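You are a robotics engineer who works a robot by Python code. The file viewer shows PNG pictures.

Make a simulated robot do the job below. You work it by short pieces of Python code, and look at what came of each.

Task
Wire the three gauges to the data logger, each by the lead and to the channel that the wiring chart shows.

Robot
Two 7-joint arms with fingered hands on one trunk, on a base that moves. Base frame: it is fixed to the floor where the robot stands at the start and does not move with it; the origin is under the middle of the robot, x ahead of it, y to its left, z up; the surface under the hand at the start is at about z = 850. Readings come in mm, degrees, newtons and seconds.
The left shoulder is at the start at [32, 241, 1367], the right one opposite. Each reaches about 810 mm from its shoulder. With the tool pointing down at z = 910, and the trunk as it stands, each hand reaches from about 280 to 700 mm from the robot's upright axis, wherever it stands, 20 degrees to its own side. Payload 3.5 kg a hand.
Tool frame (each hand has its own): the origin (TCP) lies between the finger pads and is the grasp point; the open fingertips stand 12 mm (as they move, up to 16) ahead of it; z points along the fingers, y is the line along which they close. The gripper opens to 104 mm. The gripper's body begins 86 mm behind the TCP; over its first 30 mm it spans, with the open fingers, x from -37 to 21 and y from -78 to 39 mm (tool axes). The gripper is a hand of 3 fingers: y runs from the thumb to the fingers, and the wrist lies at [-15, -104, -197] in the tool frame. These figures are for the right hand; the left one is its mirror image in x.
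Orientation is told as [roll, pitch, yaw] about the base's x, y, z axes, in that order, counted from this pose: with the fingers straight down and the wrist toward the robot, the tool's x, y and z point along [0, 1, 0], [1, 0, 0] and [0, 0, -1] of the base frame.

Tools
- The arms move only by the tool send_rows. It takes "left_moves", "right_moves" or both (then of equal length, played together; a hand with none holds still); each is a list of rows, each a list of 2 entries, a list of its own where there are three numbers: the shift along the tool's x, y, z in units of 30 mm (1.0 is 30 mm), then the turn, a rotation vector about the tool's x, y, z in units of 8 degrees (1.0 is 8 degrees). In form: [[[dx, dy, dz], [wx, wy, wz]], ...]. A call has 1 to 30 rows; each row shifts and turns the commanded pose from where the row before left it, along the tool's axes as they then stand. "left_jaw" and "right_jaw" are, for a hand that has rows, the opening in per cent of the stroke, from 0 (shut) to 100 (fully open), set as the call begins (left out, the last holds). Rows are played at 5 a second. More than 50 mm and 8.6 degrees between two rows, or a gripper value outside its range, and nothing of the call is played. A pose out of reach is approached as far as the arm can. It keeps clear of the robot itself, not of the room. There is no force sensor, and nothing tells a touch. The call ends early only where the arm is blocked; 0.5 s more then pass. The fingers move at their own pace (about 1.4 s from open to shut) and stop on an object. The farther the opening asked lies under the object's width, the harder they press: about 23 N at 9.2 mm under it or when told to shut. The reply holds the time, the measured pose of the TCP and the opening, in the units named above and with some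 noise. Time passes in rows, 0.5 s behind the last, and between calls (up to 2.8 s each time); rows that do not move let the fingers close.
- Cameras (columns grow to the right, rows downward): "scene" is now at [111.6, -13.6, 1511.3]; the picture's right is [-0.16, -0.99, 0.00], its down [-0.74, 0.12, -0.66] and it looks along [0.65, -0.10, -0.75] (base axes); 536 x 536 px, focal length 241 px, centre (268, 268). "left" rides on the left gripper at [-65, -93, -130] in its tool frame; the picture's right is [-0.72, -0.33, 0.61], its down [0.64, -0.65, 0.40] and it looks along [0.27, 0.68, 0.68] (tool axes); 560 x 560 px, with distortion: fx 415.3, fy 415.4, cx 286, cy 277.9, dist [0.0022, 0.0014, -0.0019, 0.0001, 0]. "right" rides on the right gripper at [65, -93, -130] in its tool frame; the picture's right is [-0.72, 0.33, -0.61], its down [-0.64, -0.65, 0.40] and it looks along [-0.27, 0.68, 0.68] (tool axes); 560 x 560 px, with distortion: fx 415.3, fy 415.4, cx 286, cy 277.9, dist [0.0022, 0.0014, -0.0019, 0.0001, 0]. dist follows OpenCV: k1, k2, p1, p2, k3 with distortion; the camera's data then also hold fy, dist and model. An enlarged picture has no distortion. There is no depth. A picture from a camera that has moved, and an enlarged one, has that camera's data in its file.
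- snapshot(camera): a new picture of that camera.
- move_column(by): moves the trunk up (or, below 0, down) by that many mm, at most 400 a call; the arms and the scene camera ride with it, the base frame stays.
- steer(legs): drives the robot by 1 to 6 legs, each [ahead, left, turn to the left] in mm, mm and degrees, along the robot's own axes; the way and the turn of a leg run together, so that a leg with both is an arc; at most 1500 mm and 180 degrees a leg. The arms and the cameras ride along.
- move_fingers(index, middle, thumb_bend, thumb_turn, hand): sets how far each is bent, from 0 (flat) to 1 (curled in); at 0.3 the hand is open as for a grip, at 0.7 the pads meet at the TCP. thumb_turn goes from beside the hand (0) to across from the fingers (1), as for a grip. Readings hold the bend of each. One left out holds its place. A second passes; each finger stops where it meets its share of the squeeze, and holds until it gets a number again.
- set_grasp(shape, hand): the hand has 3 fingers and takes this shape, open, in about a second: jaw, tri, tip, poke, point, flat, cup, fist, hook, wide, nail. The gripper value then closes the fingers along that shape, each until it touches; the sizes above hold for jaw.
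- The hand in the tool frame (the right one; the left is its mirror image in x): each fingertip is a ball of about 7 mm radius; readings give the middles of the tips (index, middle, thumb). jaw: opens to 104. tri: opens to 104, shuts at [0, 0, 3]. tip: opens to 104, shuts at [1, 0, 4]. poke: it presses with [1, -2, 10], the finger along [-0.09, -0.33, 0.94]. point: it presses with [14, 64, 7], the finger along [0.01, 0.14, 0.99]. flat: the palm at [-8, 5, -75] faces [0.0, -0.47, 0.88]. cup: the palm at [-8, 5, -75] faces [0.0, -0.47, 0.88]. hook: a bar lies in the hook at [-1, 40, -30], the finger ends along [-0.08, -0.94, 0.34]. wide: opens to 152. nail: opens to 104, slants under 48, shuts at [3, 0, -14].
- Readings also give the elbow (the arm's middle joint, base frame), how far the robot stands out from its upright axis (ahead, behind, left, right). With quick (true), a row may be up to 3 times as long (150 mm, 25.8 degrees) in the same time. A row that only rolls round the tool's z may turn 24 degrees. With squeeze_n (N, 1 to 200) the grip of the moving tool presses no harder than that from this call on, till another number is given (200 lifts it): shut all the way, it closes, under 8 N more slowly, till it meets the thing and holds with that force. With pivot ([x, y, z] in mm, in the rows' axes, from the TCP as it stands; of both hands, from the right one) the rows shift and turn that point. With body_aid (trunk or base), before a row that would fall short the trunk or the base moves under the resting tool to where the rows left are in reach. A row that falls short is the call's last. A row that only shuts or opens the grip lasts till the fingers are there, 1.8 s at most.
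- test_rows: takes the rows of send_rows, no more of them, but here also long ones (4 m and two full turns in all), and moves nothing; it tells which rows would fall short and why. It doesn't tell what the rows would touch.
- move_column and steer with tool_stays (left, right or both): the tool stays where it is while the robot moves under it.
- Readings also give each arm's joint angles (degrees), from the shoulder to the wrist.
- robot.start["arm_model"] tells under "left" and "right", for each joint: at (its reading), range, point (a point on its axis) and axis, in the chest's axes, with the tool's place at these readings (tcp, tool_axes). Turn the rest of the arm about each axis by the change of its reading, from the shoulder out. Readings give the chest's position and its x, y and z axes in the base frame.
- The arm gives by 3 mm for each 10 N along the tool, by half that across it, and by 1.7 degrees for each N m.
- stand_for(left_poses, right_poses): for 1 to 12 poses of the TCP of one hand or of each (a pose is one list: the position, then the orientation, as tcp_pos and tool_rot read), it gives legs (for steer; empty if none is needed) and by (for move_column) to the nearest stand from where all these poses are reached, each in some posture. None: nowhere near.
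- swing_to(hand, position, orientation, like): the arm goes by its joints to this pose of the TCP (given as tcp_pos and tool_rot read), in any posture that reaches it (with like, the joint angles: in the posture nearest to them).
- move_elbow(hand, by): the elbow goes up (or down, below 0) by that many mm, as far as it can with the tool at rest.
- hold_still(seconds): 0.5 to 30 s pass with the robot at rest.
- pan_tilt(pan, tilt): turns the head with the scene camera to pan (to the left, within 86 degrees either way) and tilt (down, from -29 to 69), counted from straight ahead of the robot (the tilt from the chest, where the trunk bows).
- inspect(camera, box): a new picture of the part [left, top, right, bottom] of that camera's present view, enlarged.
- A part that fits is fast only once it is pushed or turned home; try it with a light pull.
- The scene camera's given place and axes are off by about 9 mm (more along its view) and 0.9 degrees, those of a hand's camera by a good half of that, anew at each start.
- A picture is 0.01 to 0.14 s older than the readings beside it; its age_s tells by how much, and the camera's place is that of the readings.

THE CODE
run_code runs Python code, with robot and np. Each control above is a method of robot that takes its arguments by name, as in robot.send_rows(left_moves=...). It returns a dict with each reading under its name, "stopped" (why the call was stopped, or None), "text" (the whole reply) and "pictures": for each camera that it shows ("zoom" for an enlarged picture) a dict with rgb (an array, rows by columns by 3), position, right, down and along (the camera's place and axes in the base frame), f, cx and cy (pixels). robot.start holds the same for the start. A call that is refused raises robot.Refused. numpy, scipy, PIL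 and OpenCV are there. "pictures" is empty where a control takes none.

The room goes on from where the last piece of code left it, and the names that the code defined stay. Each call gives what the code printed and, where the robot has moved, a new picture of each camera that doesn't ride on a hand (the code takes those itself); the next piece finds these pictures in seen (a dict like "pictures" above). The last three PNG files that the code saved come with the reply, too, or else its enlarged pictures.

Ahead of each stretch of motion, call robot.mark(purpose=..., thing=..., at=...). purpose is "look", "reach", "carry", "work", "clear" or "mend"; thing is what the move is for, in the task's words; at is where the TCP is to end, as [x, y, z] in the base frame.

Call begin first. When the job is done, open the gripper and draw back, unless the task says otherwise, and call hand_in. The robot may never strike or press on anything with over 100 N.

Request:
begin()

```text
The code runs in /workdir/runs/start0.
time: 0.0
left_tcp_pos: [468.0, 121.3, 1153.8]
left_tool_rot: [0.0, 0.0, 0.0]
left_gripper_width: 103.6
left_shape: jaw
left_bend: [0.3, 0.3, 0.3, 0.97]
left_fingertips: [[-6.1, 58.5, 2.5], [11.4, 59.3, 4.2], [-0.2, -59.9, 2.4]]
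left_joint angles: [36.6, 3.4, -23.8, 118.3, 2.4, -114.7, 24.9]
left_elbow: [223.5, 247.5, 1131.0]
right_tcp_pos: [463.1, -327.7, 1127.5]
right_tool_rot: [0.1, 0.0, 0.0]
right_gripper_width: 103.6
right_shape: jaw
right_bend: [0.3, 0.3, 0.3, 0.97]
right_fingertips: [[5.9, 58.5, 2.3], [-11.9, 60.4, 3.7], [-0.3, -58.9, 1.4]]
right_joint angles: [27.5, 50.5, -14.6, 119.1, 43.0, -88.1, 31.0]
right_elbow: [141.3, -468.9, 1200.9]
trunk travel left (down, up): [-462.0, 292.0]
robot x, y, heading: [1.5, 0.7, -0.0]
stands out: [544.0, 240.0, 310.0, 546.0]
chest position: [12.2, -0.3, 1367.9]
chest axes: [[0.9994, 0.0, -0.0346], [0.0, 1.0, 0.0], [0.0346, 0.0, 0.9994]]
head pan, tilt: [-9.0, 48.8]
at 0 s; pictures: scene
```

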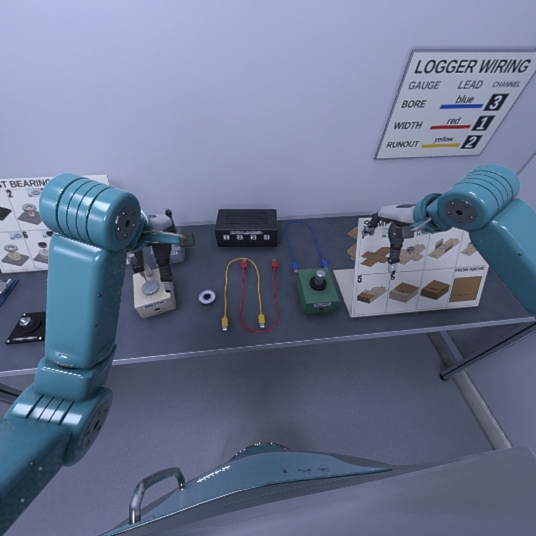

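```python
from PIL import Image
def save(p,name):
    Image.fromarray(p['rgb']).save(name)
print(robot.start.keys())
print(robot.start['arm_model'])
sc=robot.start['pictures']['scene']
print({k:v for k,v in sc.items() if k!='rgb'})
for n,b in [('a',[366,30,536,200]),('b',[190,190,360,360]),('c',[90,190,230,330])]:
    r=robot.inspect(camera='scene',box=b)
    p=r['pictures']['zoom']; print(p['rgb'].shape,{k:v for k,v in p.items() if k!='rgb'})
    save(p,n+'.png')
```

```text
dict_keys(['stopped', 'text', 'time', 'left_tcp_pos', 'left_tool_rot', 'left_gripper_width', 'left_shape', 'left_bend', 'left_fingertips', 'left_joint angles', 'left_elbow', 'right_tcp_pos', 'right_tool_rot', 'right_gripper_width', 'right_shape', 'right_bend', 'right_fingertips', 'right_joint angles', 'right_elbow', 'trunk travel left (down, up)', 'robot x, y, heading', 'stands out', 'chest position', 'chest axes', 'head pan, tilt', 'pictures', 'arm_model'])
{'left': {'at': [36.6, 3.43, -23.8, 118.26, 2.37, -114.72, 24.94], 'range': [[-66.0, 170.0], [-23.0, 147.0], [-147.0, 147.0], [2.0, 144.0], [-164.0, 164.0], [-115.0, 115.0], [-172.0, 172.0]], 'point': [[20.0, 173.5, 0.0], [20.0, 240.5, 0.0], [73.8, 245.9, -72.5], [221.0, 247.0, -226.6], [279.9, 208.9, -164.6], [351.5, 136.4, -5.1], [386.1, 136.4, -47.8]], 'axis': [[0.0, -1.0, 0.0], [0.8028, 0.0, 0.5962], [-0.5952, -0.0598, 0.8014], [-0.2913, -0.9133, -0.2845], [-0.3779, 0.3831, -0.8428], [-0.3274, -0.9069, -0.2654], [-0.6286, -0.0006, 0.7777]], 'slides': [False, False, False, False, False, False, False], 'tcp': [462.6, 121.4, -198.6], 'tool_axes': [[-0.0006, 1.0, 0.0003], [0.9994, 0.0006, 0.034], [0.034, 0.0003, -0.9994]]}, 'right': {'at': [27.46, 50.53, -14.59, 119.07, 42.99, -88.11, 30.98], 'range': [[-66.0, 170.0], [-23.0, 147.0], [-147.0, 147.0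], [2.0, 144.0], [-164.0, 164.0], [-115.0, 115.0], [-172.0, 172.0]], 'point': [[20.0, -173.5, 0.0], [20.0, -240.5, 0.0], [46.5, -310.4, -51.0], [135.6, -468.8, -162.2], [217.4, -440.0, -126.9], [347.4, -342.5, -29.7], [382.0, -342.5, -72.5]], 'axis': [[0.0, -1.0, 0.0], [-0.8874, 0.0, -0.4611], [0.2931, -0.772, -0.564], [-0.1209, -0.6151, 0.7791], [0.6865, 0.5151, 0.5132], [0.4005, -0.857, 0.3243], [0.6292, -0.0002, -0.7773]], 'slides': [False, False, False, False, False, False, False], 'tcp': [458.6, -327.5, -223.2], 'tool_axes': [[-0.0005, 1.0, -0.0006], [0.9994, 0.0005, 0.0347], [0.0347, -0.0005, -0.9994]]}}
{'position': array([ 111.6,  -13.6, 1511.3]), 'right': array([-0.1567, -0.9876,  0.    ]), 'down': array([-0.7426,  0.1178, -0.6593]), 'along': array([ 0.6512, -0.1033, -0.7518]), 'f': 241.4, 'cx': 268.0, 'cy': 268.0, 'age_s': 0.042}
(536, 536, 3) {'position': array([ 111.6,  -13.6, 1511.3]), 'right': array([-0.1567, -0.9876,  0.    ]), 'down': array([-0.7426,  0.1178, -0.6593]), 'along': array([ 0.6512, -0.1033, -0.7518]), 'f': 761.0, 'cx': -309.0, 'cy': 750.4, 'age_s': 0.042}
(536, 536, 3) {'position': array([ 111.6,  -13.6, 1511.3]), 'right': array([-0.1567, -0.9876,  0.    ]), 'down': array([-0.7426,  0.1178, -0.6593]), 'along': array([ 0.6512, -0.1033, -0.7518]), 'f': 761.0, 'cx': 245.9, 'cy': 245.9, 'age_s': 0.042}
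(536, 536, 3) {'position': array([ 111.6,  -13.6, 1511.3]), 'right': array([-0.1567, -0.9876,  0.    ]), 'down': array([-0.7426,  0.1178, -0.6593]), 'along': array([ 0.6512, -0.1033, -0.7518]), 'f': 924.0, 'cx': 681.5, 'cy': 298.6, 'age_s': 0.042}
at 0 s; pictures: a.png, b.png, c.png
```

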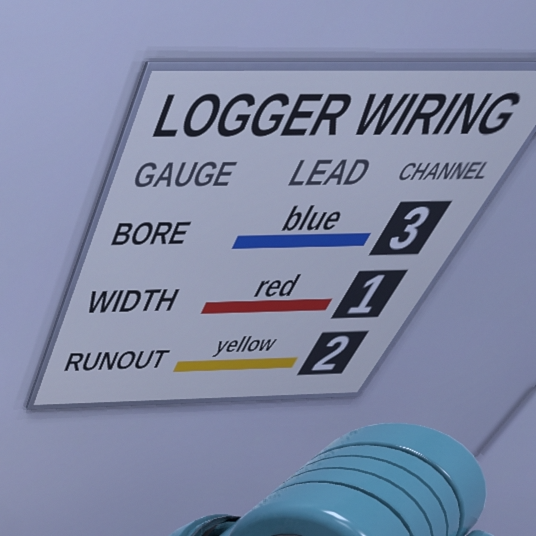

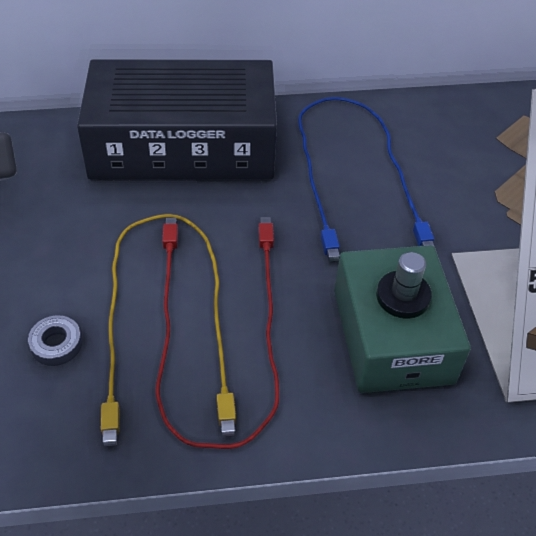

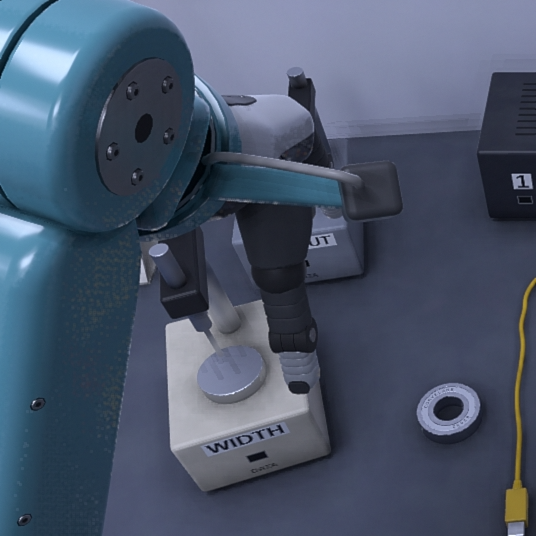

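```python
L0=robot.snapshot(camera='left')['pictures']['left']; save(L0,'a.png')
R0=robot.snapshot(camera='right')['pictures']['right']; save(R0,'b.png')
for p in (L0,R0): print({k:v for k,v in p.items() if k!='rgb'})
p=robot.inspect(camera='scene',box=[205,195,295,285])['pictures']['zoom']; save(p,'c.png')
```

```text
{'position': array([ 374.4,   56.3, 1284. ]), 'right': array([-0.3253, -0.7199, -0.6131]), 'down': array([-0.6542,  0.6395, -0.4037]), 'along': array([ 0.6827,  0.2697, -0.6791]), 'f': 415.3, 'cx': 286.0, 'cy': 277.9, 'fy': 415.4, 'dist': array([ 0.0022,  0.0014, -0.0019,  0.0001,  0.    ]), 'model': 'radial', 'age_s': 0.025}
{'position': array([ 369. , -261.5, 1258.7]), 'right': array([ 0.327 , -0.7183,  0.6141]), 'down': array([-0.6512, -0.6422, -0.4044]), 'along': array([ 0.6848, -0.2677, -0.6777]), 'f': 415.3, 'cx': 286.0, 'cy': 277.9, 'fy': 415.4, 'dist': array([ 0.0022,  0.0014, -0.0019,  0.0001,  0.    ]), 'model': 'radial', 'age_s': 0.042}
at 0 s; pictures: a.png, b.png, c.png
```

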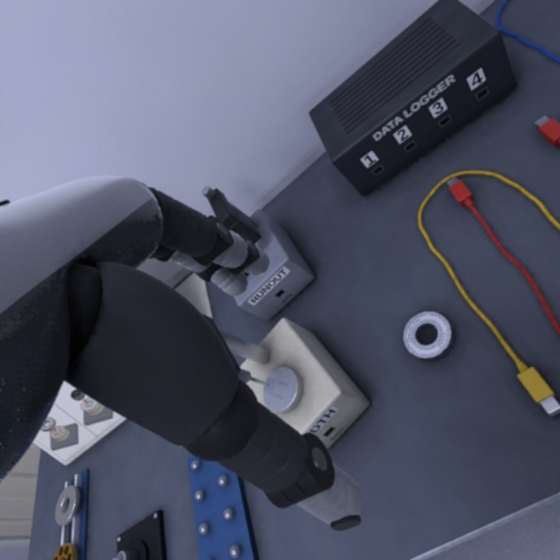

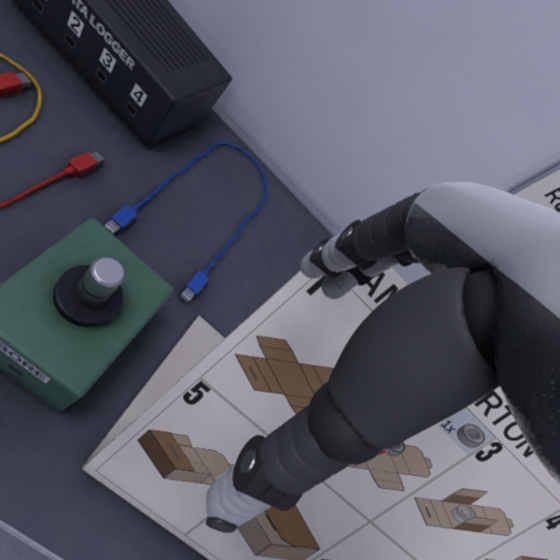

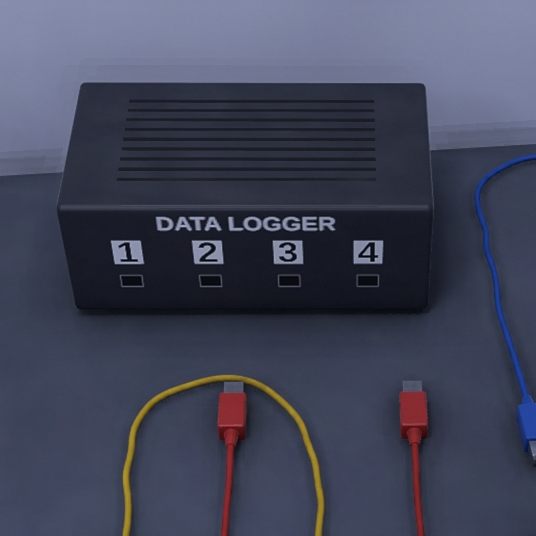

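```python
def zoom(cam,box,name=None):
    p=robot.inspect(camera=cam,box=box)['pictures']['zoom']
    if name: save(p,name)
    return p
Z1=zoom('scene',[212,295,272,355],'a.png')
Z2=zoom('scene',[235,245,285,295],'b.png')
Z3=zoom('scene',[283,245,343,305],'c.png')
```

```text
at 0 s; pictures: a.png, b.png, c.png
```

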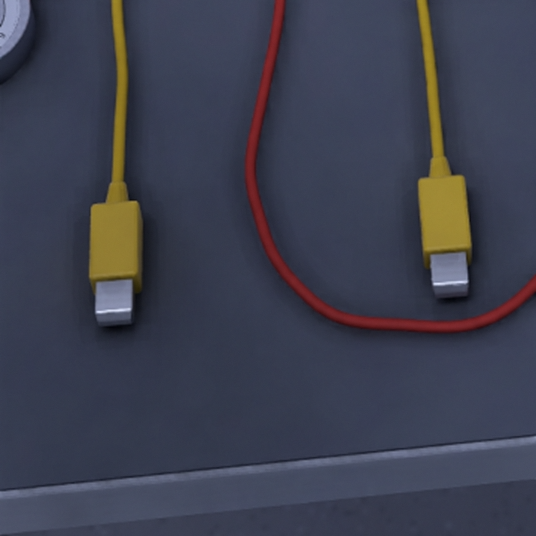

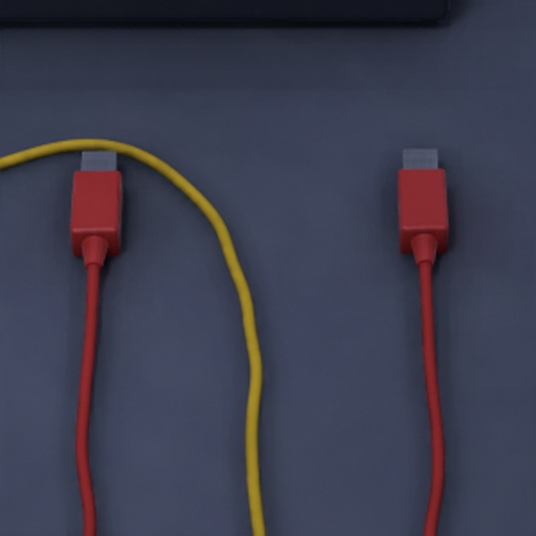

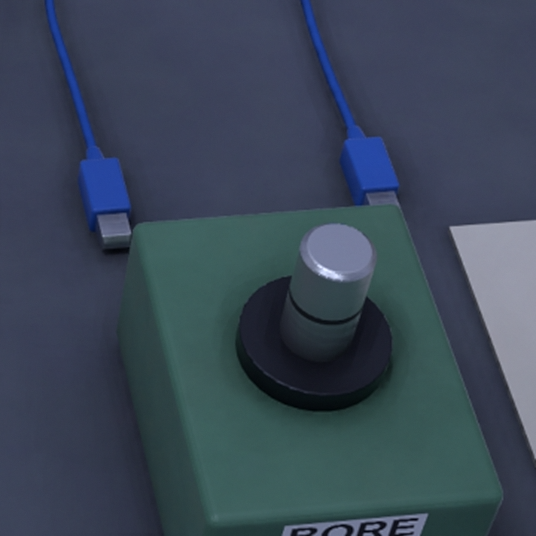

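```python
Z4=zoom('left',[350,110,490,250],'a.png')
Z5=zoom('left',[460,330,560,430],'b.png')
Z6=zoom('right',[50,130,220,300],'c.png')
```

```text
at 0 s; pictures: a.png, b.png, c.png
```

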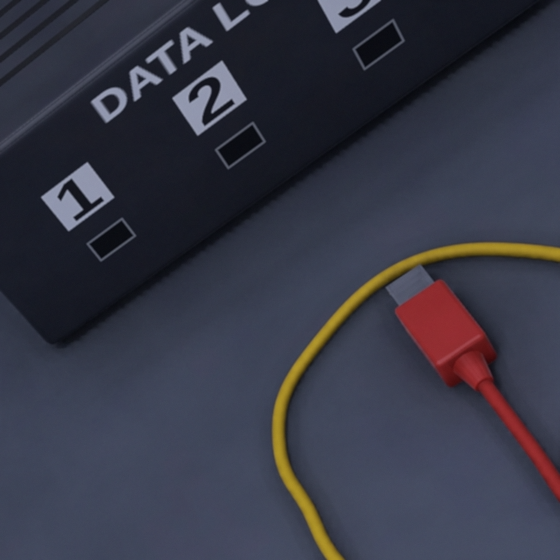

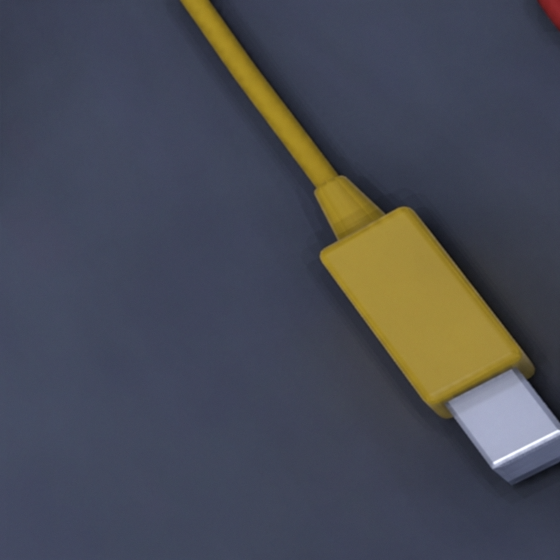

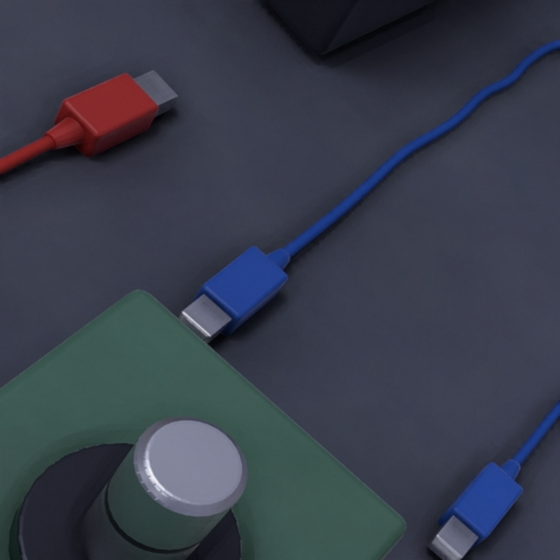

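```python
import cv2
from scipy.spatial.transform import Rotation as Rot
def ray(p,u,v):
    x=(u-p['cx'])/p['f']; y=(v-p['cy'])/p.get('fy',p['f'])
    if 'dist' in p and p['dist'] is not None:
        K=np.array([[p['f'],0,p['cx']],[0,p['fy'],p['cy']],[0,0,1]])
        x,y=cv2.undistortPoints(np.array([[[u,v]]],float),K,np.array(p['dist']))[0,0]
    d=np.array(p['along'])+x*np.array(p['right'])+y*np.array(p['down'])
    return np.array(p['position'],float),d/np.linalg.norm(d)
def onz(p,u,v,z):
    o,d=ray(p,u,v); return o+d*(z-o[2])/d[2]
def tri(*obs):
    A=np.zeros((3,3));b=np.zeros(3);rs=[]
    for p,u,v in obs:
        o,d=ray(p,u,v);M=np.eye(3)-np.outer(d,d);A+=M;b+=M@o;rs.append((o,M))
    X=np.linalg.solve(A,b)
    return X.round(1),[round(float(np.linalg.norm(M@(X-o))),1) for o,M in rs]
def proj(p,X):
    d=np.array(X,float)-p['position']; z=d@p['along']
    return np.array([p['cx']+p['f']*(d@p['right'])/z, p['cy']+p.get('fy',p['f'])*(d@p['down'])/z])
np.set_printoptions(suppress=True,precision=2,linewidth=150)
ZL=p  # logger zoom of the scene
print('s1',tri((ZL,132,281),(Z4,111,239)))
print('s2',tri((ZL,210.5,281),(Z4,240,145)))
print('s3',tri((ZL,289,281),(Z4,378,44),(R0,100.5,76)))
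print('s4',tri((ZL,367.5,281),(L0,482,94),(R0,130.5,109)))
print('yel tip L',tri((Z1,114,311),(Z5,527,448)))
print('yel back L',tri((Z1,115,203),(Z5,364,230)))
print('red R tip',tri((Z2,420,149),(Z6,166,83)))
print('red L back',tri((Z2,95,230),(Z4,468,348)))
print('blue L front',tri((Z3,115,234),(Z6,196,327)))
```

```text
s1 (array([753.3,  29.6, 936.7]), [2.1, 2.1])
s2 (array([763.8, -16.1, 920.4]), [1.9, 1.9])
s3 (array([809.6, -72.7, 870.2]), [5.8, 4.5, 2.0])
s4 (array([ 801. , -123.2,  870.5]), [5.5, 3.8, 2.0])
yel tip L (array([472.8,  61.3, 832.5]), [1.8, 1.8])
yel back L (array([511.9,  58.2, 837.8]), [2.4, 2.4])
red R tip (array([ 742.1, -137.7,  832.9]), [0.3, 0.3])
red L back (array([679.2, -19.4, 883.5]), [3.0, 3.0])
blue L front (array([ 669.7, -207.3,  829. ]), [0.9, 0.9])
at 0 s; pictures: none, as the robot has not moved
```

```python
Z7=zoom('left',[200,180,370,350],'a.png')
Z8=zoom('scene',[290,262,350,322],'b.png')
Z9=zoom('scene',[122,262,182,322],'c.png')
```

```text
at 0 s; pictures: a.png, b.png, c.png
```

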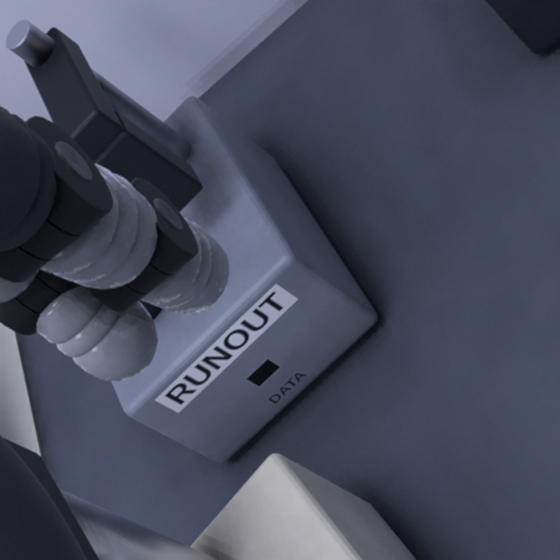

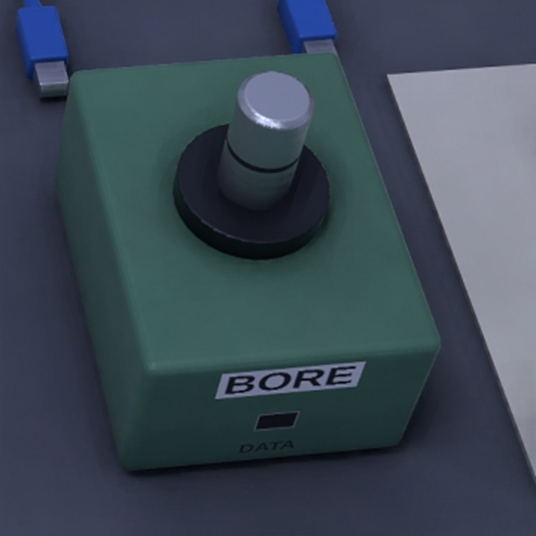

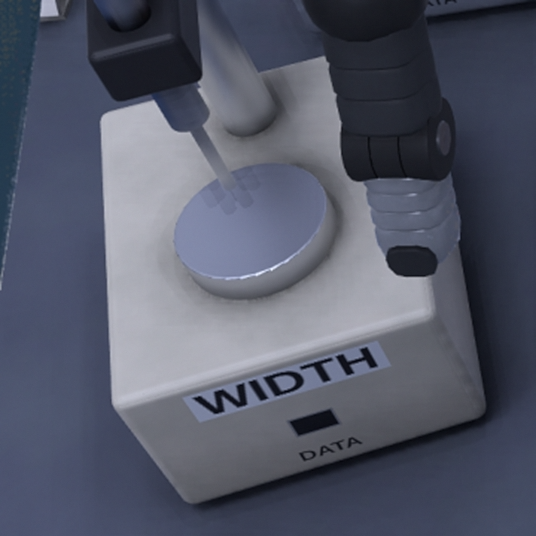

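```python
ZC=zoom('scene',[90,190,230,330]); ZB=zoom('scene',[190,190,360,360])
for zt in (850,):
  for n,p,u,v in [('log FL',ZL,78,311),('log FR',ZL,428,311),('log FL left',Z4,60,345),('log FR right',Z6,323,53),
   ('bore FL',Z8,125,471),('bore FR',Z8,402,445),('bore BL',Z8,57,200),('width FL',Z9,192,504),('width FR',Z9,486,416),
   ('run FL',Z7,228,463),('run FR',Z7,379,322),('run BR',Z7,262,148),('run FR sc',ZC,364,275),('width FR left',L0,370,403),
   ('edge',Z1,0,490),('edge',Z1,536,437),('wall',ZL,0,177),('wall',ZL,536,148),('card',Z8,388,74),('card',ZB,508,402),('ring',ZB,55,345)]:
    print(n,onz(p,u,v,zt))
for n,p,pts in [('yL',Z1,[(91,205),(139,203),(89,279),(138,277)]),('yR',Z1,[(419,179),(465,177),(424,252),(471,249)]),
  ('rL',Z2,[(73,172),(121,172),(71,229),(119,229)]),('rR',Z2,[(398,170),(445,170),(400,227),(448,227)]),
  ('bL',Z3,[(82,160),(119,158),(91,213),(130,211)]),('bR',Z3,[(345,140),(383,138),(360,192),(398,189)])]:
    P=np.array([onz(p,u,v,862) for u,v in pts]); print(n,P.mean(0),np.linalg.norm(P[0]-P[1]),np.linalg.norm(P[0]-P[2]), np.degrees(np.arctan2(*((P[2]+P[3]-P[0]-P[1])[[1,0]]))))
```

```text
log FL [822.89  72.75 850.  ]
log FR [ 786.59 -156.06  850.  ]
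log FL left [827.92  61.05 850.  ]
log FR right [ 793.37 -167.16  850.  ]
bore FL [ 475.6  -184.87  850.  ]
bore FR [ 470.44 -283.78  850.  ]
bore BL [ 595.06 -189.12  850.  ]
width FL [540.49 306.67 850.  ]
width FR [560.73 209.73 850.  ]
run FL [766.28 283.72 850.  ]
run FR [771.08 188.06 850.  ]
run BR [915.73 196.31 850.  ]
run FR sc [763.05 196.09 850.  ]
width FR left [571.24 204.98 850.  ]
edge [407.01  98.82 850.  ]
edge [397.73 -70.55 850.  ]
wall [973.03 125.6  850.  ]
wall [ 945.18 -266.59  850.  ]
card [ 636.51 -336.31  850.  ]
card [ 443.28 -326.18  850.  ]
ring [580.39 112.54 850.  ]
yL [482.31  58.5  862.  ] 16.20657931697736 27.683533118242753 176.6862911414259
yR [474.92 -52.21 862.  ] 15.74658834071543 27.767069485029793 175.8235606252305
rL [708.38 -19.75 862.  ] 16.43767156304233 26.147747301353302 173.26111941793195
rR [ 691.92 -129.34  862.  ] 16.106421815956047 26.159027797069392 171.83790146045627
bL [ 669.63 -200.04  862.  ] 15.22561762560817 28.733409112226752 174.8455152568048
bR [ 663.71 -309.64  862.  ] 15.85533647531932 28.6805182034218 174.4666085391186
at 0 s; pictures: 017_zoom.png, 018_zoom.png
```

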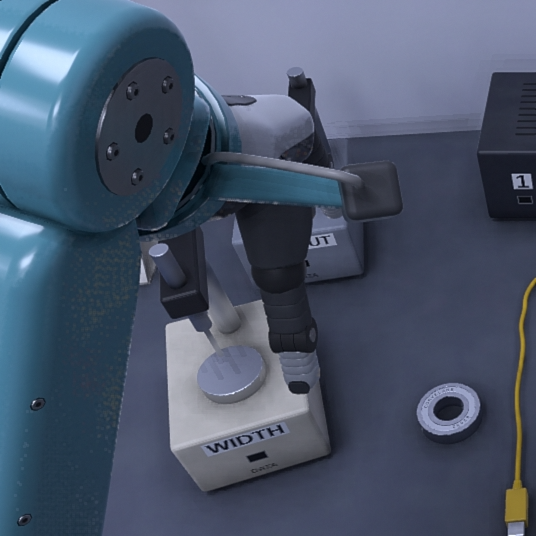

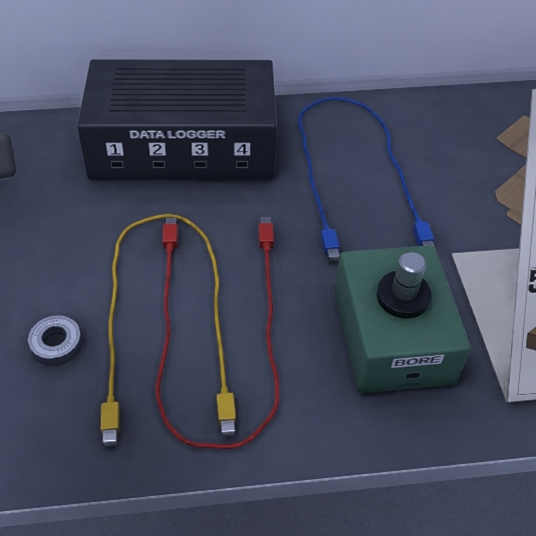

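```python
from scipy.optimize import least_squares
R_0=np.array([[0,1,0],[1,0,0],[0,0,-1]],float).T
def rpy2R(r): return Rot.from_euler('xyz',r,degrees=True).as_matrix()@R_0
def R2rpy(R): return Rot.from_matrix(R@R_0.T).as_euler('xyz',degrees=True)
AM=robot.start['arm_model']
def rodr(a,t):
    K=np.array([[0,-a[2],a[1]],[a[2],0,-a[0]],[-a[1],a[0],0]]); return np.eye(3)+np.sin(t)*K+(1-np.cos(t))*K@K
_AM={h:dict(at=np.array(AM[h]['at']),ax=[np.array(a)/np.linalg.norm(a) for a in AM[h]['axis']],pt=np.array(AM[h]['point']),tcp=np.array(AM[h]['tcp']),R=np.array(AM[h]['tool_axes']).T,rng=np.array(AM[h]['range'])) for h in AM}
def fk(h,q,full=False):
    m=_AM[h];R=np.eye(3);t=np.zeros(3);pts=[];axs=[]
    for i in range(7):
        pts.append(R@m['pt'][i]+t);axs.append(R@m['ax'][i])
        Ri=rodr(m['ax'][i],np.radians(q[i]-m['at'][i])); t=t+R@(m['pt'][i]-Ri@m['pt'][i]); R=R@Ri
    P=R@m['tcp']+t
    return (P,R@m['R'],np.array(pts),np.array(axs)) if full else (P,R@m['R'])
def ik(h,P,R,cp,cR,q0,it=80,marg=3,center=0.0):
    m=_AM[h];Pc=cR.T@(np.array(P)-cp);Rc=cR.T@R;q=np.array(q0,float);lo=m['rng'][:,0]+marg;hi=m['rng'][:,1]-marg
    q=np.clip(q,lo,hi)
    for k in range(it):
        p,r,pts,axs=fk(h,q,True)
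        e=np.r_[(Pc-p)/200,Rot.from_matrix(Rc@r.T).as_rotvec()]
        if np.linalg.norm(e)<2e-4 and (center==0 or k>30):break
        J=np.vstack([np.cross(axs,p-pts).T/200,axs.T])
        free=np.ones(7,bool)
        for _ in range(3):
            Jf=J*free; Ji=Jf.T@np.linalg.inv(Jf@Jf.T+2e-3*np.eye(6)); dq=Ji@e
            if center and k<30:
                g=-((q-(lo+hi)/2)/((hi-lo)/2))**5*center*free; dq=dq+(np.eye(7)-Ji@Jf)@g
            bad=((q<=lo)&(dq<0))|((q>=hi)&(dq>0))
            if not (bad&free).any():break
            free&=~bad
        s=min(1,0.35/max(1e-9,np.abs(dq).max())); q=np.clip(q+np.degrees(dq*s),lo,hi)
    p,r=fk(h,q)
    return q,np.linalg.norm(Pc-p),np.degrees(Rot.from_matrix(Rc@r.T).magnitude())
def gripR(h,dirdeg,tilt):
    # plug points along dirdeg; fingers lean towards the plug's tip by tilt
    d=np.array([np.cos(np.radians(dirdeg)),np.sin(np.radians(dirdeg)),0]);t=np.radians(tilt)
    z=np.sin(t)*d+np.cos(t)*np.array([0,0,-1.]);f=np.cos(t)*d+np.sin(t)*np.array([0,0,1.])
    x=-f if h=='right' else f
    return np.array([x,np.cross(z,x),z]).T
S=robot.start
cp0=np.array(S['chest position']);cR0=np.array(S['chest axes']).T
for h in('left','right'): print(cR0@fk(h,S[h+'_joint angles'])[0]+cp0)
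def pose(P,R): return [float(x) for x in list(P)+list(R2rpy(R))]
jobs={'yL':('left',(482,58,865),176),'RUN':('left',(742,240,890),3),'rL':('left',(708,-20,865),-7),'ch1':('left',(790,32,885),-9),'WID':('left',(528,254,890),12),
'yR':('right',(475,-52,865),176),'ch2':('right',(783,-14,885),-9),'bL':('right',(670,-200,865),175),'BORE':('right',(450,-233,890),-3),'bR':('right',(664,-310,865),175),'ch3':('right',(776,-60,885),-9),'rR':('right',(692,-129,865),-8)}
for tilt in (15,):
  for n,(h,P,d) in jobs.items():
    r=robot.stand_for(**{h+'_poses':[pose(P,gripR(h,d,tilt))]})
    print(n,R2rpy(gripR(h,d,tilt)),r['text'] if r else r)
```

```text
[ 467.59  120.74 1153.66]
[ 462.94 -327.37 1129.28]
yL [15.  0. 86.] legs: []
by: -400.0
RUN [ 15.   0. -87.] legs: [[225.0, 75.0, 0.0]]
by: -100.0
rL [ 15.   0. -97.] legs: [[225.0, -75.0, 0.0]]
by: -100.0
ch1 [ 15.   0. -99.] legs: [[300.0, -75.0, 0.0]]
by: -100.0
WID [ 15.   0. -78.] legs: []
by: -100.0
yR [-15.   0. -94.] legs: [[75.0, 75.0, 0.0]]
by: -200.0
ch2 [-15.   0.  81.] legs: [[225.0, 0.0, 0.0]]
by: -200.0
bL [-15.   0. -95.] legs: [[150.0, 75.0, 0.0]]
by: -300.0
BORE [-15.   0.  87.] legs: []
by: -100.0
bR [-15.   0. -95.] legs: [[150.0, 0.0, 0.0]]
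by: -300.0
ch3 [-15.   0.  81.] legs: [[150.0, 0.0, 0.0]]
by: -300.0
rR [-15.   0.  82.] legs: [[75.0, 0.0, 0.0]]
by: -300.0
at 0 s; pictures: scene
```

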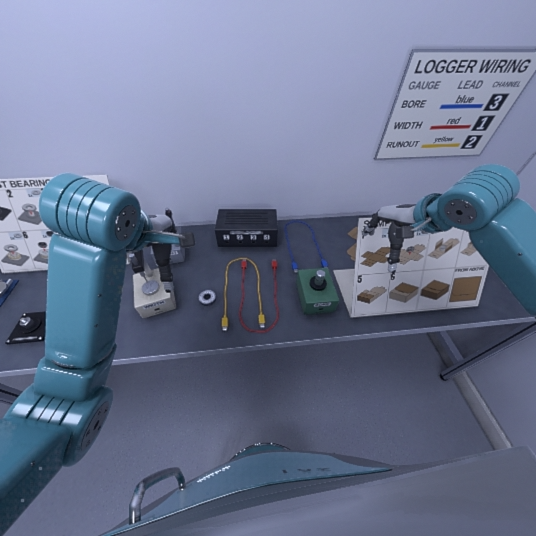

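```python
ZD=zoom('scene',[325,190,495,360],'a.png')
ZE=zoom('left',[180,290,400,510],'b.png')
ZF=zoom('right',[0,200,240,440],'c.png')
```

```text
at 0 s; pictures: a.png, b.png, c.png
```

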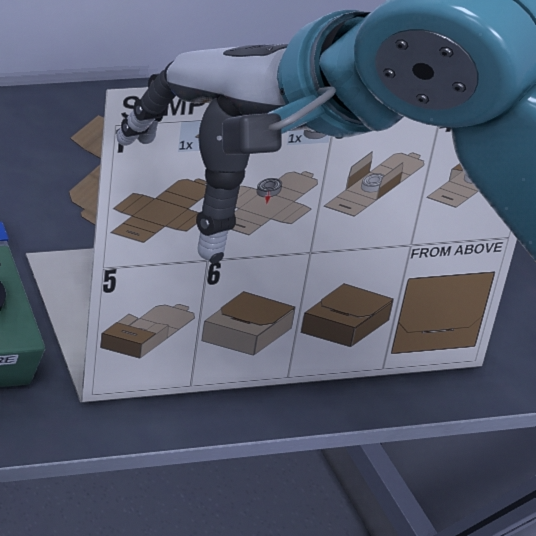

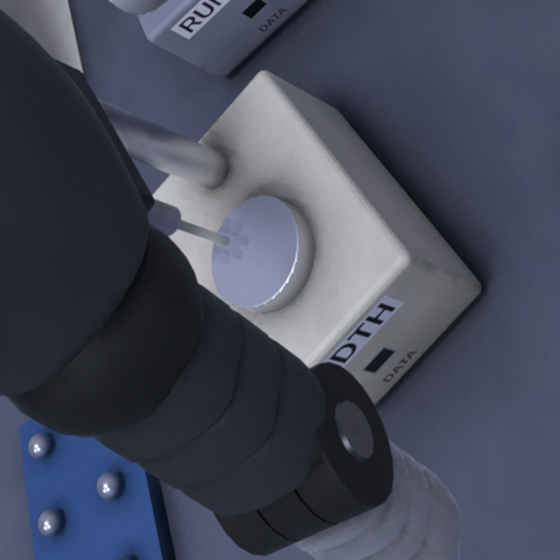

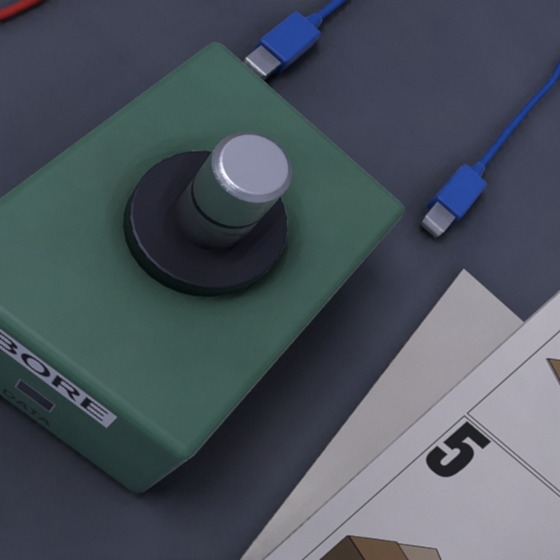

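```python
CAL={c:np.zeros(6) for c in('scene','left','right')}
def cal(p,c,x=None):
    x=CAL[c] if x is None else x
    Rc=np.array([p['right'],p['down'],p['along']]).T
    U,_,Vt=np.linalg.svd(Rc);Rc=U@Vt
    R2=Rc@Rot.from_rotvec(np.radians(x[3:])).as_matrix()
    q=dict(p);q['position']=np.array(p['position'])+Rc@x[:3];q['right'],q['down'],q['along']=R2.T
    return q
def und(p,u,v):
    if p.get('dist') is None: return u,v
    K=np.array([[p['f'],0,p['cx']],[0,p['fy'],p['cy']],[0,0,1]])
    x,y=cv2.undistortPoints(np.array([[[u,v]]],float),K,np.array(p['dist']))[0,0]
    return x*p['f']+p['cx'],y*p['fy']+p['cy']
OBS=[]
def ob(name,*l):
    for c,p,u,v in l: OBS.append((name,c,p,*und(p,u,v)))
s_,l_,r_='scene','left','right'
ob('s1',(s_,ZL,132,281),(l_,Z4,111,239))
ob('s2',(s_,ZL,210.5,281),(l_,Z4,240,145),(r_,R0,70.5,43))
ob('s3',(s_,ZL,289,281),(l_,Z4,378,44),(r_,R0,100.5,76))
ob('s4',(s_,ZL,367.5,281),(l_,L0,482,94),(r_,R0,130.5,109))
ob('yLtip',(s_,Z1,114,311),(l_,Z5,527,448))
ob('yLback',(s_,Z1,115,203),(l_,Z5,364,230))
ob('rRtip',(s_,Z2,420,149),(r_,Z6,166,83))
ob('rLback',(s_,Z2,95,230),(l_,Z4,468,348))
ob('bLtip',(s_,Z3,115,234),(r_,Z6,196,327))
ob('bore',(s_,Z8,277,421),(r_,ZF,35,396))
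ob('boretop',(s_,Z8,276,97),(r_,ZF,254,165))
ob('boreFRt',(s_,Z8,437,345),(r_,ZF,185,455))
ob('T_card',(s_,Z8,388,74),(r_,ZF,463,269))
ob('T_card2',(s_,ZD,82,402),(r_,R0,83,468))
ob('wid',(s_,Z9,314,422),(l_,ZE,380,360))
ob('widFRt',(s_,Z9,433,313),(l_,ZE,405,256))
ob('T_widFR',(s_,Z9,486,416),(l_,ZE,482,290))
ob('T_runFR',(s_,ZC,364,275),(l_,Z7,379,322))
ob('runtop',(s_,ZC,296,73),(l_,Z7,18,35))
ob('ring',(s_,ZC,449,408),(l_,L0,427,333))
ob('T_logFL',(s_,ZL,78,311),(l_,Z4,60,345))
ob('T_logFR',(s_,ZL,428,311),(r_,Z6,323,53))
ob('logFLt',(s_,ZL,60,207),(l_,L0,333,162))
ob('logFRt',(s_,ZL,430,207),(l_,L0,499,33))
PRI={'scene':np.array([5,5,8,.55,.55,.55]),'left':np.array([3,3,4,.3,.3,.3]),'right':np.array([3,3,4,.3,.3,.3])}
def BA(OBS,zt0=850,zsig=5,verbose=True,extra=None):
    names=sorted(set(o[0] for o in OBS));cs=['scene','left','right']
    X0=[]
    for n in names:
        oo=[(dict(cal(o[2],o[1]),dist=None),o[3],o[4]) for o in OBS if o[0]==n]
        X0.append(tri(*oo)[0] if len(oo)>1 else onz(*oo[0],zt0))
    x0=np.r_[np.concatenate([CAL[c] for c in cs]),zt0,np.ravel(X0)]
    pics={id(o[2]):(o[1],o[2]) for o in OBS}
    def res(x):
        C={c:x[6*i:6*i+6] for i,c in enumerate(cs)};X=dict(zip(names,x[19:].reshape(-1,3)));r=[]
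        cp={k:cal(p,c,C[c]) for k,(c,p) in pics.items()}
        for n,c,p,u,v in OBS:
            sig=1.2+p['f']*0.0012
            r+=list((proj(cp[id(p)],X[n])-[u,v])/sig)
        for c in cs:r+=list(C[c]/PRI[c])
        r.append((x[18]-zt0)/zsig)
        for n in names:
            if n.startswith('T_'): r.append((X[n][2]-x[18]-1)/1.5)
        if extra: r+=list(extra(X,x[18]))
        return np.array(r)
    s=least_squares(res,x0,loss='soft_l1')
    for i,c in enumerate(cs):CAL[c]=s.x[6*i:6*i+6]
    X=dict(zip(names,s.x[19:].reshape(-1,3)))
    if verbose:
        print(CAL,'zt',s.x[18],'cost',s.cost)
        rr=res(s.x)[:2*len(OBS)].reshape(-1,2)
        for n in names: print(n,X[n],[round(float(np.linalg.norm(rr[i])),1) for i,o in enumerate(OBS) if o[0]==n])
    return X,s.x[18]
X,zt=BA(OBS,extra=lambda X,z:[(X['s1'][2]-X['s4'][2])/.3,(X['s2'][2]-X['s4'][2])/.3,(X['s3'][2]-X['s4'][2])/.3,(X['yLtip'][2]-X['bLtip'][2])/.5,(X['yLtip'][2]-X['rRtip'][2])/.5,(X['yLback'][2]-X['rLback'][2])/.5,(X['wid'][2]-X['bore'][2])/1,(X['logFLt'][2]-X['logFRt'][2])/1])
```

```text
{'scene': array([-3.48, -5.06,  2.21, -0.09,  0.65,  0.28]), 'left': array([ 1.61, -0.21, -1.1 , -0.24, -0.07, -0.46]), 'right': array([-0.1 , -0.23, -2.01,  0.02, -0.01,  0.27])} zt 846.8901731844413 cost 8.689710044646976
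T_card [ 640.39 -345.4   847.79] [0.3, 0.2]
T_card2 [ 447.95 -333.89  847.62] [0.8, 0.4]
T_logFL [828.9   62.44 847.97] [1.0, 0.5]
T_logFR [ 796.57 -165.41  847.95] [1.6, 0.6]
T_runFR [770.28 188.81 847.9 ] [0.2, 0.1]
T_widFR [568.68 205.01 847.88] [0.3, 0.3]
bLtip [ 654.82 -208.44  850.74] [0.7, 0.5]
bore [ 476.63 -240.41  873.06] [0.1, 0.1]
boreFRt [ 476.21 -289.41  908.68] [0.3, 0.2]
boretop [ 542.91 -244.81  967.39] [0.0, 0.0]
logFLt [836.93  63.11 929.47] [0.5, 0.6]
logFRt [ 799.52 -165.17  929.48] [0.5, 0.5]
rLback [703.78 -26.39 855.85] [0.9, 0.4]
rRtip [ 728.48 -141.34  850.79] [0.5, 0.3]
ring [593.51 105.78 855.5 ] [0.2, 0.2]
runtop [ 870.94  213.31 1014.78] [0.3, 0.2]
s1 [824.04  25.54 874.32] [0.2, 0.1]
s2 [815.77 -24.98 874.31] [0.3, 0.2, 0.8]
s3 [807.67 -75.09 874.33] [0.1, 0.4, 0.5]
s4 [ 799.14 -125.09  874.32] [0.1, 0.1, 0.2]
wid [558.32 253.63 873.05] [0.4, 0.4]
widFRt [571.64 206.33 908.8 ] [0.7, 0.5]
yLback [505.95  54.06 855.83] [0.6, 0.2]
yLtip [468.16  57.13 850.75] [0.7, 0.2]
at 0 s; pictures: none, as the robot has not moved
```

```python
def onplane(p,u,v,P0,n):
    o,d=ray(p,u,v); return o+d*((np.array(P0)-o)@n)/(d@n)
a,b=X['T_card'],X['T_card2'];n=np.cross(a-b,[0,0,1.]);n/=np.linalg.norm(n)
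print('card top',onplane(cal(ZD,s_),107,89,a,n),'card FR',onz(cal(ZD,s_),483,366,845))
print('edge',onz(cal(Z1,s_),0,490,845),onz(cal(Z1,s_),536,437,845),onz(cal(ZD,s_),536,414,845))
print('wall',onz(cal(ZL,s_),0,177,845),onz(cal(ZL,s_),536,148,845))
print('width top',[onz(cal(ZC,s_),158,250,z) for z in(1000,1020,1040)], 'col',onz(cal(Z9,s_),245,115,909),'anvil',onz(cal(Z9,s_),250,220,920))
jobs={'yL':('left',(490,55,858),176),'RUN':('left',(745,236,880),3),'rL':('left',(714,-28,858),-7),'ch1':('left',(800,30,880),-9),'WID':('left',(534,249,880),12),
'yR':('right',(482,-58,858),176),'ch2':('right',(790,-21,880),-9),'bL':('right',(680,-209,858),175),'BORE':('right',(452,-239,880),-3),'bR':('right',(674,-320,858),175),'ch3':('right',(783,-71,880),-9),'rR':('right',(700,-138,858),-8)}
rng=np.random.default_rng(0)
def sols(h,P,R,cp,cR,n=14):
    m=_AM[h];out=[]
    for i in range(n):
        q0=m['rng'][:,0]+(m['rng'][:,1]-m['rng'][:,0])*(.15+.7*rng.random(7))
        q,ep,er=ik(h,P,R,cp,cR,q0,center=.3,it=70)
        if ep<1 and er<.3:
            mg=min((q-m['rng'][:,0]).min(),(m['rng'][:,1]-q).min()); out.append((mg,q))
    return sorted(out,key=lambda t:-t[0])
import time;t0=time.time()
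for base in [(230,0,-130)]:
  cp=cp0+base
  for nme,(h,P,d) in jobs.items():
    ss=sols(h,P,gripR(h,d,15),cp,cR0)
    print(nme,len(ss),[(round(mg),q.round().astype(int).tolist(),(cR0@fk(h,q,True)[2][3]+cp).round().tolist()) for mg,q in ss[:3]])
print(time.time()-t0)
```

```text
card top [ 596.7  -342.79 1113.54] card FR [ 419.17 -758.35  845.  ]
edge [414.83  95.73 845.  ] [403.96 -74.99 845.  ] [ 361.5  -769.47  845.  ]
wall [983.83 116.12 845.  ] [ 953.98 -278.91  845.  ]
width top [array([ 673.76,  300.42, 1000.  ]), array([ 652.07,  288.28, 1020.  ]), array([ 630.37,  276.14, 1040.  ])] col [670.82 280.47 909.  ] anvil [612.26 266.5  920.  ]
yL 1 [(18, [85, -5, -120, 96, -82, 97, 3], [557.0, 190.0, 1189.0])]
RUN 7 [(59, [54, 47, -62, 80, 95, -56, -74], [447.0, 445.0, 1111.0]), (53, [75, 50, -94, 80, -65, 42, 100], [467.0, 453.0, 1171.0]), (48, [43, 41, -42, 80, -96, 67, 105], [437.0, 424.0, 1072.0])]
rL 5 [(40, [65, 17, -84, 76, 83, -45, -51], [528.0, 302.0, 1106.0]), (36, [52, 13, -63, 76, -112, 58, 124], [500.0, 285.0, 1055.0]), (28, [41, 5, -43, 76, 54, -71, -63], [470.0, 248.0, 1017.0])]
ch1 8 [(36, [74, 13, -88, 48, -68, 51, 97], [548.0, 278.0, 1144.0]), (36, [74, 13, -87, 48, -69, 51, 97], [548.0, 278.0, 1143.0]), (35, [68, 12, -75, 48, -81, 57, 99], [541.0, 275.0, 1124.0])]
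WID 9 [(12, [-16, 44, 3, 132, -115, 71, 123], [224.0, 451.0, 1023.0]), (12, [-15, 60, -7, 132, -112, 55, 131], [245.0, 501.0, 1083.0]), (12, [32, 82, -66, 132, 66, -30, -34], [306.0, 535.0, 1185.0])]
yR 3 [(19, [85, -3, -119, 96, -79, 96, 9], [558.0, -200.0, 1186.0]), (19, [85, -3, -119, 96, -79, 96, 9], [558.0, -201.0, 1185.0]), (19, [85, -3, -119, 96, -79, 96, 9], [558.0, -201.0, 1185.0])]
ch2 10 [(41, [69, 18, -82, 66, 82, -44, -44], [535.0, -306.0, 1123.0]), (39, [62, 16, -69, 66, 73, -51, -46], [524.0, -299.0, 1097.0]), (38, [59, 15, -63, 66, 69, -54, -47], [519.0, -293.0, 1086.0])]
bL 5 [(16, [85, 14, -117, 67, -93, 99, -35], [557.0, -287.0, 1187.0]), (16, [85, 14, -117, 67, -93, 99, -35], [557.0, -287.0, 1187.0]), (16, [85, 14, -117, 67, -93, 99, -35], [557.0, -287.0, 1187.0])]
BORE 0 []
bR 10 [(18, [85, 31, -116, 76, -101, 97, -41], [531.0, -373.0, 1192.0]), (17, [85, 31, -116, 76, -101, 98, -41], [531.0, -373.0, 1191.0]), (13, [81, 32, -109, 76, 73, -102, 138], [525.0, -378.0, 1176.0])]
ch3 8 [(45, [55, 22, -58, 73, 69, -57, -50], [502.0, -330.0, 1076.0]), (45, [55, 22, -58, 73, 69, -57, -51], [502.0, -330.0, 1075.0]), (43, [52, 20, -52, 73, 65, -61, -52], [496.0, -321.0, 1063.0])]
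rR 7 [(47, [46, 41, -61, 97, 70, -52, -45], [440.0, -422.0, 1072.0]), (44, [33, 32, -39, 97, -118, 65, 128], [416.0, -388.0, 1021.0]), (44, [33, 33, -39, 97, -118, 65, 128], [416.0, -388.0, 1022.0])]
10.444581270217896
at 0 s; pictures: none, as the robot has not moved
```

```python
J2={'rL':((712,-28,857),-7,20),'ch1':((785,32,880),-9,20),'yL':((497,55,857),176,8),'RUN':((742,236,880),3,8),'yR':((490,-58,857),176,18),'ch2':((795,-21,880),-9,18),
'rR':((698,-138,857),-8,12),'WID':((520,246,880),12,12),'bL':((686,-209,857),175,10),'BORE':((440,-239,880),-3,10),'bR':((680,-320,857),175,18),'ch3':((788,-71,880),-9,18)}
def segd(a,b,c,d):
    t=np.linspace(0,1,15)[:,None];A=a+(b-a)*t;u=d-c;s=np.clip((A-c)@u/(u@u),0,1)[:,None];return np.linalg.norm(A-(c+s*u),axis=1).min()
CT0,CT1=np.array([597,-343,1114.]),np.array([570,-770,1114.]);CB0=np.array([448,-334,845.])
def best(P,R,cp,cR,rev):
    out=[]
    for q0 in ([[80,10,-110,80,90,-90,140],[70,50,-90,80,70,-90,100],[90,30,-130,80,100,-90,150]] if rev else [[60,20,-70,80,75,-50,-45],[50,60,-80,100,70,-40,-30],[30,20,-30,90,50,-70,-50]]):
        q,ep,er=ik('right',P,R,cp,cR,q0,center=.3,it=60)
        if ep<1 and er<.3 and q[5]<0:
            m=_AM['right'];mg=min((q-m['rng'][:,0]).min(),(m['rng'][:,1]-q).min())
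            pts=fk('right',q,True)[2]@cR.T+cp
            dc=min(segd(pts[i],pts[j],*c) for i,j in((1,3),(3,5)) for c in((CT0,CT1),(CT0,CB0)))
            out.append((min(mg,(dc-60)/2),q,dc))
    return max(out,key=lambda t:t[0]) if out else (-99,None,0)
print(list(J2))
for bx in (200,230):
 for by in (160,240,320):
  for dz in (-80,-150):
    print(bx,by,dz,[round(best(P,gripR('right',d,t),cp0+[bx,by,dz],cR0,d>90)[0]) for P,d,t in J2.values()])
```

```text
['rL', 'ch1', 'yL', 'RUN', 'yR', 'ch2', 'rR', 'WID', 'bL', 'BORE', 'bR', 'ch3']
200 160 -80 [54, 47, -99, 7, 3, 49, 18, 38, 20, 32, 27, 48]
200 160 -150 [44, 52, -99, 19, -99, 48, 12, 35, 16, 26, 18, 41]
200 240 -80 [63, 54, -99, 28, 10, 44, 28, 34, 25, 31, -99, 39]
200 240 -150 [56, 60, -99, 34, 8, 54, 25, 25, 19, 29, 26, 51]
200 320 -80 [59, 49, 3, 40, 11, 23, 21, 29, 33, 27, -99, -99]
200 320 -150 [58, 56, -99, 45, 8, 44, 33, 20, 25, 22, -99, 33]
230 160 -80 [50, 53, -99, 21, -99, 48, 15, 38, 18, 28, 23, 43]
230 160 -150 [37, 49, -99, 26, -99, 42, 9, 30, 14, 22, 14, 32]
230 240 -80 [58, 61, -99, 35, 8, 59, 26, 28, 23, 28, 30, 55]
230 240 -150 [50, 62, -99, 39, 3, 57, 22, 20, 17, 32, 23, 47]
230 320 -80 [63, 62, -99, 46, 10, 46, 34, 23, 30, 25, -99, 36]
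230 320 -150 [59, 59, -99, 50, 6, 51, 32, 14, 23, 27, 9, 46]
at 0 s; pictures: none, as the robot has not moved
```

```python
def stand(bx,by,hd,dz):
    Rz=Rot.from_euler('z',hd,degrees=True).as_matrix(); return Rz@cp0+[bx,by,dz],Rz@cR0
print(list(J2))
for bx,by,hd,dz in [(200,400,0,-80),(200,400,0,-40),(200,450,0,-80),(170,400,0,-100),(200,320,-15,-80),(200,400,-15,-100),(200,320,15,-80),(170,320,15,-100),(170,400,15,-80),(160,260,15,-100)]:
    cp,cR=stand(bx,by,hd,dz)
    B={n:best(P,gripR('right',d,t),cp,cR,d>90) for n,(P,d,t) in J2.items()}
    print(bx,by,hd,dz,[round(b[0]) for b in B.values()],None if B['yL'][1] is None else B['yL'][1].round(),None if B['yR'][1] is None else B['yR'][1].round())
```

```text
['rL', 'ch1', 'yL', 'RUN', 'yR', 'ch2', 'rR', 'WID', 'bL', 'BORE', 'bR', 'ch3']
200 400 0 -80 [44, 29, 7, 48, 16, -99, -99, 27, -99, 22, -99, -99] [  54.   54.  -91.  113.   49. -108.  157.] [ 57.  65. -93. 102.  53. -99. 135.]
200 400 0 -40 [28, -99, 9, 40, 20, -99, -99, 34, -99, -99, -99, -99] [  43.   50.  -84.  106.   41. -106.  153.] [ 49.  61. -89.  95.  49. -95. 134.]
200 450 0 -80 [9, -99, 11, 46, 21, -99, -99, 29, -99, -99, -99, -99] [  51.   61.  -87.  112.   46. -104.  150.] [ 54.  69. -89.  98.  51. -94. 127.]
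170 400 0 -100 [32, -99, 9, 37, 15, -99, -99, 31, -99, 19, -99, -99] [  64.   52.  -97.  110.   55. -106.  156.] [  64.   63.  -97.   99.   57. -100.  132.]
200 320 -15 -80 [31, -99, 8, -99, 13, -99, -99, 42, -99, 32, -99, -99] [  68.   22. -106.   97.   59. -107.  160.] [  72.   34. -108.   92.   61. -102.  139.]
200 400 -15 -100 [-99, -99, 9, -99, 15, -99, -99, 38, -99, -99, -99, -99] [  71.   35. -104.  103.   55. -106.  151.] [  72.   44. -104.   91.   57. -100.  127.]
200 320 15 -80 [55, 64, -99, 62, 16, 57, 34, 17, 34, 17, -99, 48] None [ 43.  75. -86. 118.  57. -99. 155.]
170 320 15 -100 [55, 63, -99, 57, 14, 48, 35, 19, 32, 18, -99, 37] None [  52.   75.  -91.  115.   61. -101.  151.]
170 400 15 -80 [51, 45, 10, 54, 25, -99, -99, 22, 18, 15, -99, -99] [  36.   69.  -75.  119.   49. -104.  162.] [ 43.  82. -85. 107.  57. -90. 140.]
160 260 15 -100 [60, 66, -99, 53, 11, 54, 29, 24, 27, 20, -99, 48] None [  61.   65.  -98.  114.   66. -104.  160.]
at 0 s; pictures: none, as the robot has not moved
```

```python
from scipy.spatial.transform import Slerp
ST={'r':S}
def upd(r):
    ST['r']=r; return r
def cur(h):
    r=ST['r']; return np.array(r[h+'_tcp_pos'],float),rpy2R(r[h+'_tool_rot'])
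def show(r=None,h='right'):
    r=r or ST['r']
    for k in ['time','stopped',h+'_tcp_pos',h+'_tool_rot',h+'_gripper_width',h+'_fingertips',h+'_bend',h+'_joint angles',h+'_elbow','robot x, y, heading','chest position']:
        print(k,r.get(k))
def mkpath(start,wps,mm=35,deg=7.5,n=None,smooth=0):
    Ps=[np.array(start[0],float)]+[np.array(w[0],float) for w in wps];Rs=[start[1]]+[w[1] for w in wps]
    c=[0]
    for i in range(1,len(Ps)):
        smm=wps[i-1][2] if len(wps[i-1])>2 else mm
        c.append(c[-1]+max(np.linalg.norm(Ps[i]-Ps[i-1])/smm,np.degrees(Rot.from_matrix(Rs[i-1].T@Rs[i]).magnitude())/deg,1e-3))
    N=n or max(1,int(np.ceil(c[-1]-1e-6)));ts=np.linspace(0,c[-1],N+1);ts[-1]=c[-1]
    P=np.array([np.interp(ts,c,np.array(Ps)[:,k]) for k in range(3)]).T
    for _ in range(smooth): P[1:-1]=(P[:-2]+2*P[1:-1]+P[2:])/4
    R=Slerp(c,Rot.from_matrix(np.array(Rs)))(ts).as_matrix()
    return P,R
def rows_of(P,R):
    return [[(R[i].T@(P[i+1]-P[i])/30).tolist(),(np.degrees(Rot.from_matrix(R[i].T@R[i+1]).as_rotvec())/8).tolist()] for i in range(len(P)-1)]
print('left card',onz(cal(L0,l_),67,464,845),onz(cal(sc,s_),47,270,845),onz(cal(sc,s_),108,175,1114),'table left',onz(cal(L0,l_),32,540,845))
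print('floor seen',[onz(cal(sc,s_),u,v,0).round() for u,v in[(110,500),(20,530),(120,400),(10,390),(442,377)]])
for tgt,rp in [((400,400,1230),(0,-25,0)),((380,420,1200),(0,-20,0))]:
    P,R=mkpath(cur('left'),[(tgt,rpy2R(rp))])
    print(rpy2R(rp)[:,2],robot.test_rows(left_moves=rows_of(P,R))['text'])
    q,ep,er=ik('left',P[-1],R[-1],cp0,cR0,S['left_joint angles'],center=.1);print(q,ep,cR0@fk('left',q,True)[2][3]+cp0)
```

```text
left card [822.29 818.4  845.  ] [813.71 679.9  845.  ] [ 947.03  379.34 1114.  ] table left [730.58 925.01 845.  ]
floor seen [array([165., 696.,   0.]), array([ 132., 1049.,    0.]), array([585., 745.,   0.]), array([ 744., 1378.,    0.]), array([  395., -1124.,     0.])]
[ 0.42  0.   -0.91] every row is in reach
left fingertips at the last pose, as now bent (base frame): [[454.0, 394.0, 1251.0], [455.0, 411.0, 1251.0], [347.0, 400.0, 1203.0]]
[ -3.44  44.04  35.77 138.94  50.27 -79.55  14.61] 0.00012973912187988777 [  35.96  461.94 1160.79]
[ 0.34  0.   -0.94] every row is in reach
left fingertips at the last pose, as now bent (base frame): [[435.0, 414.0, 1216.0], [437.0, 431.0, 1216.0], [325.0, 420.0, 1177.0]]
[-11.09  43.97  40.84 136.89  54.14 -78.4   10.89] 0.00011187076623256917 [   7.16  463.13 1163.57]
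at 0 s; pictures: scene
```

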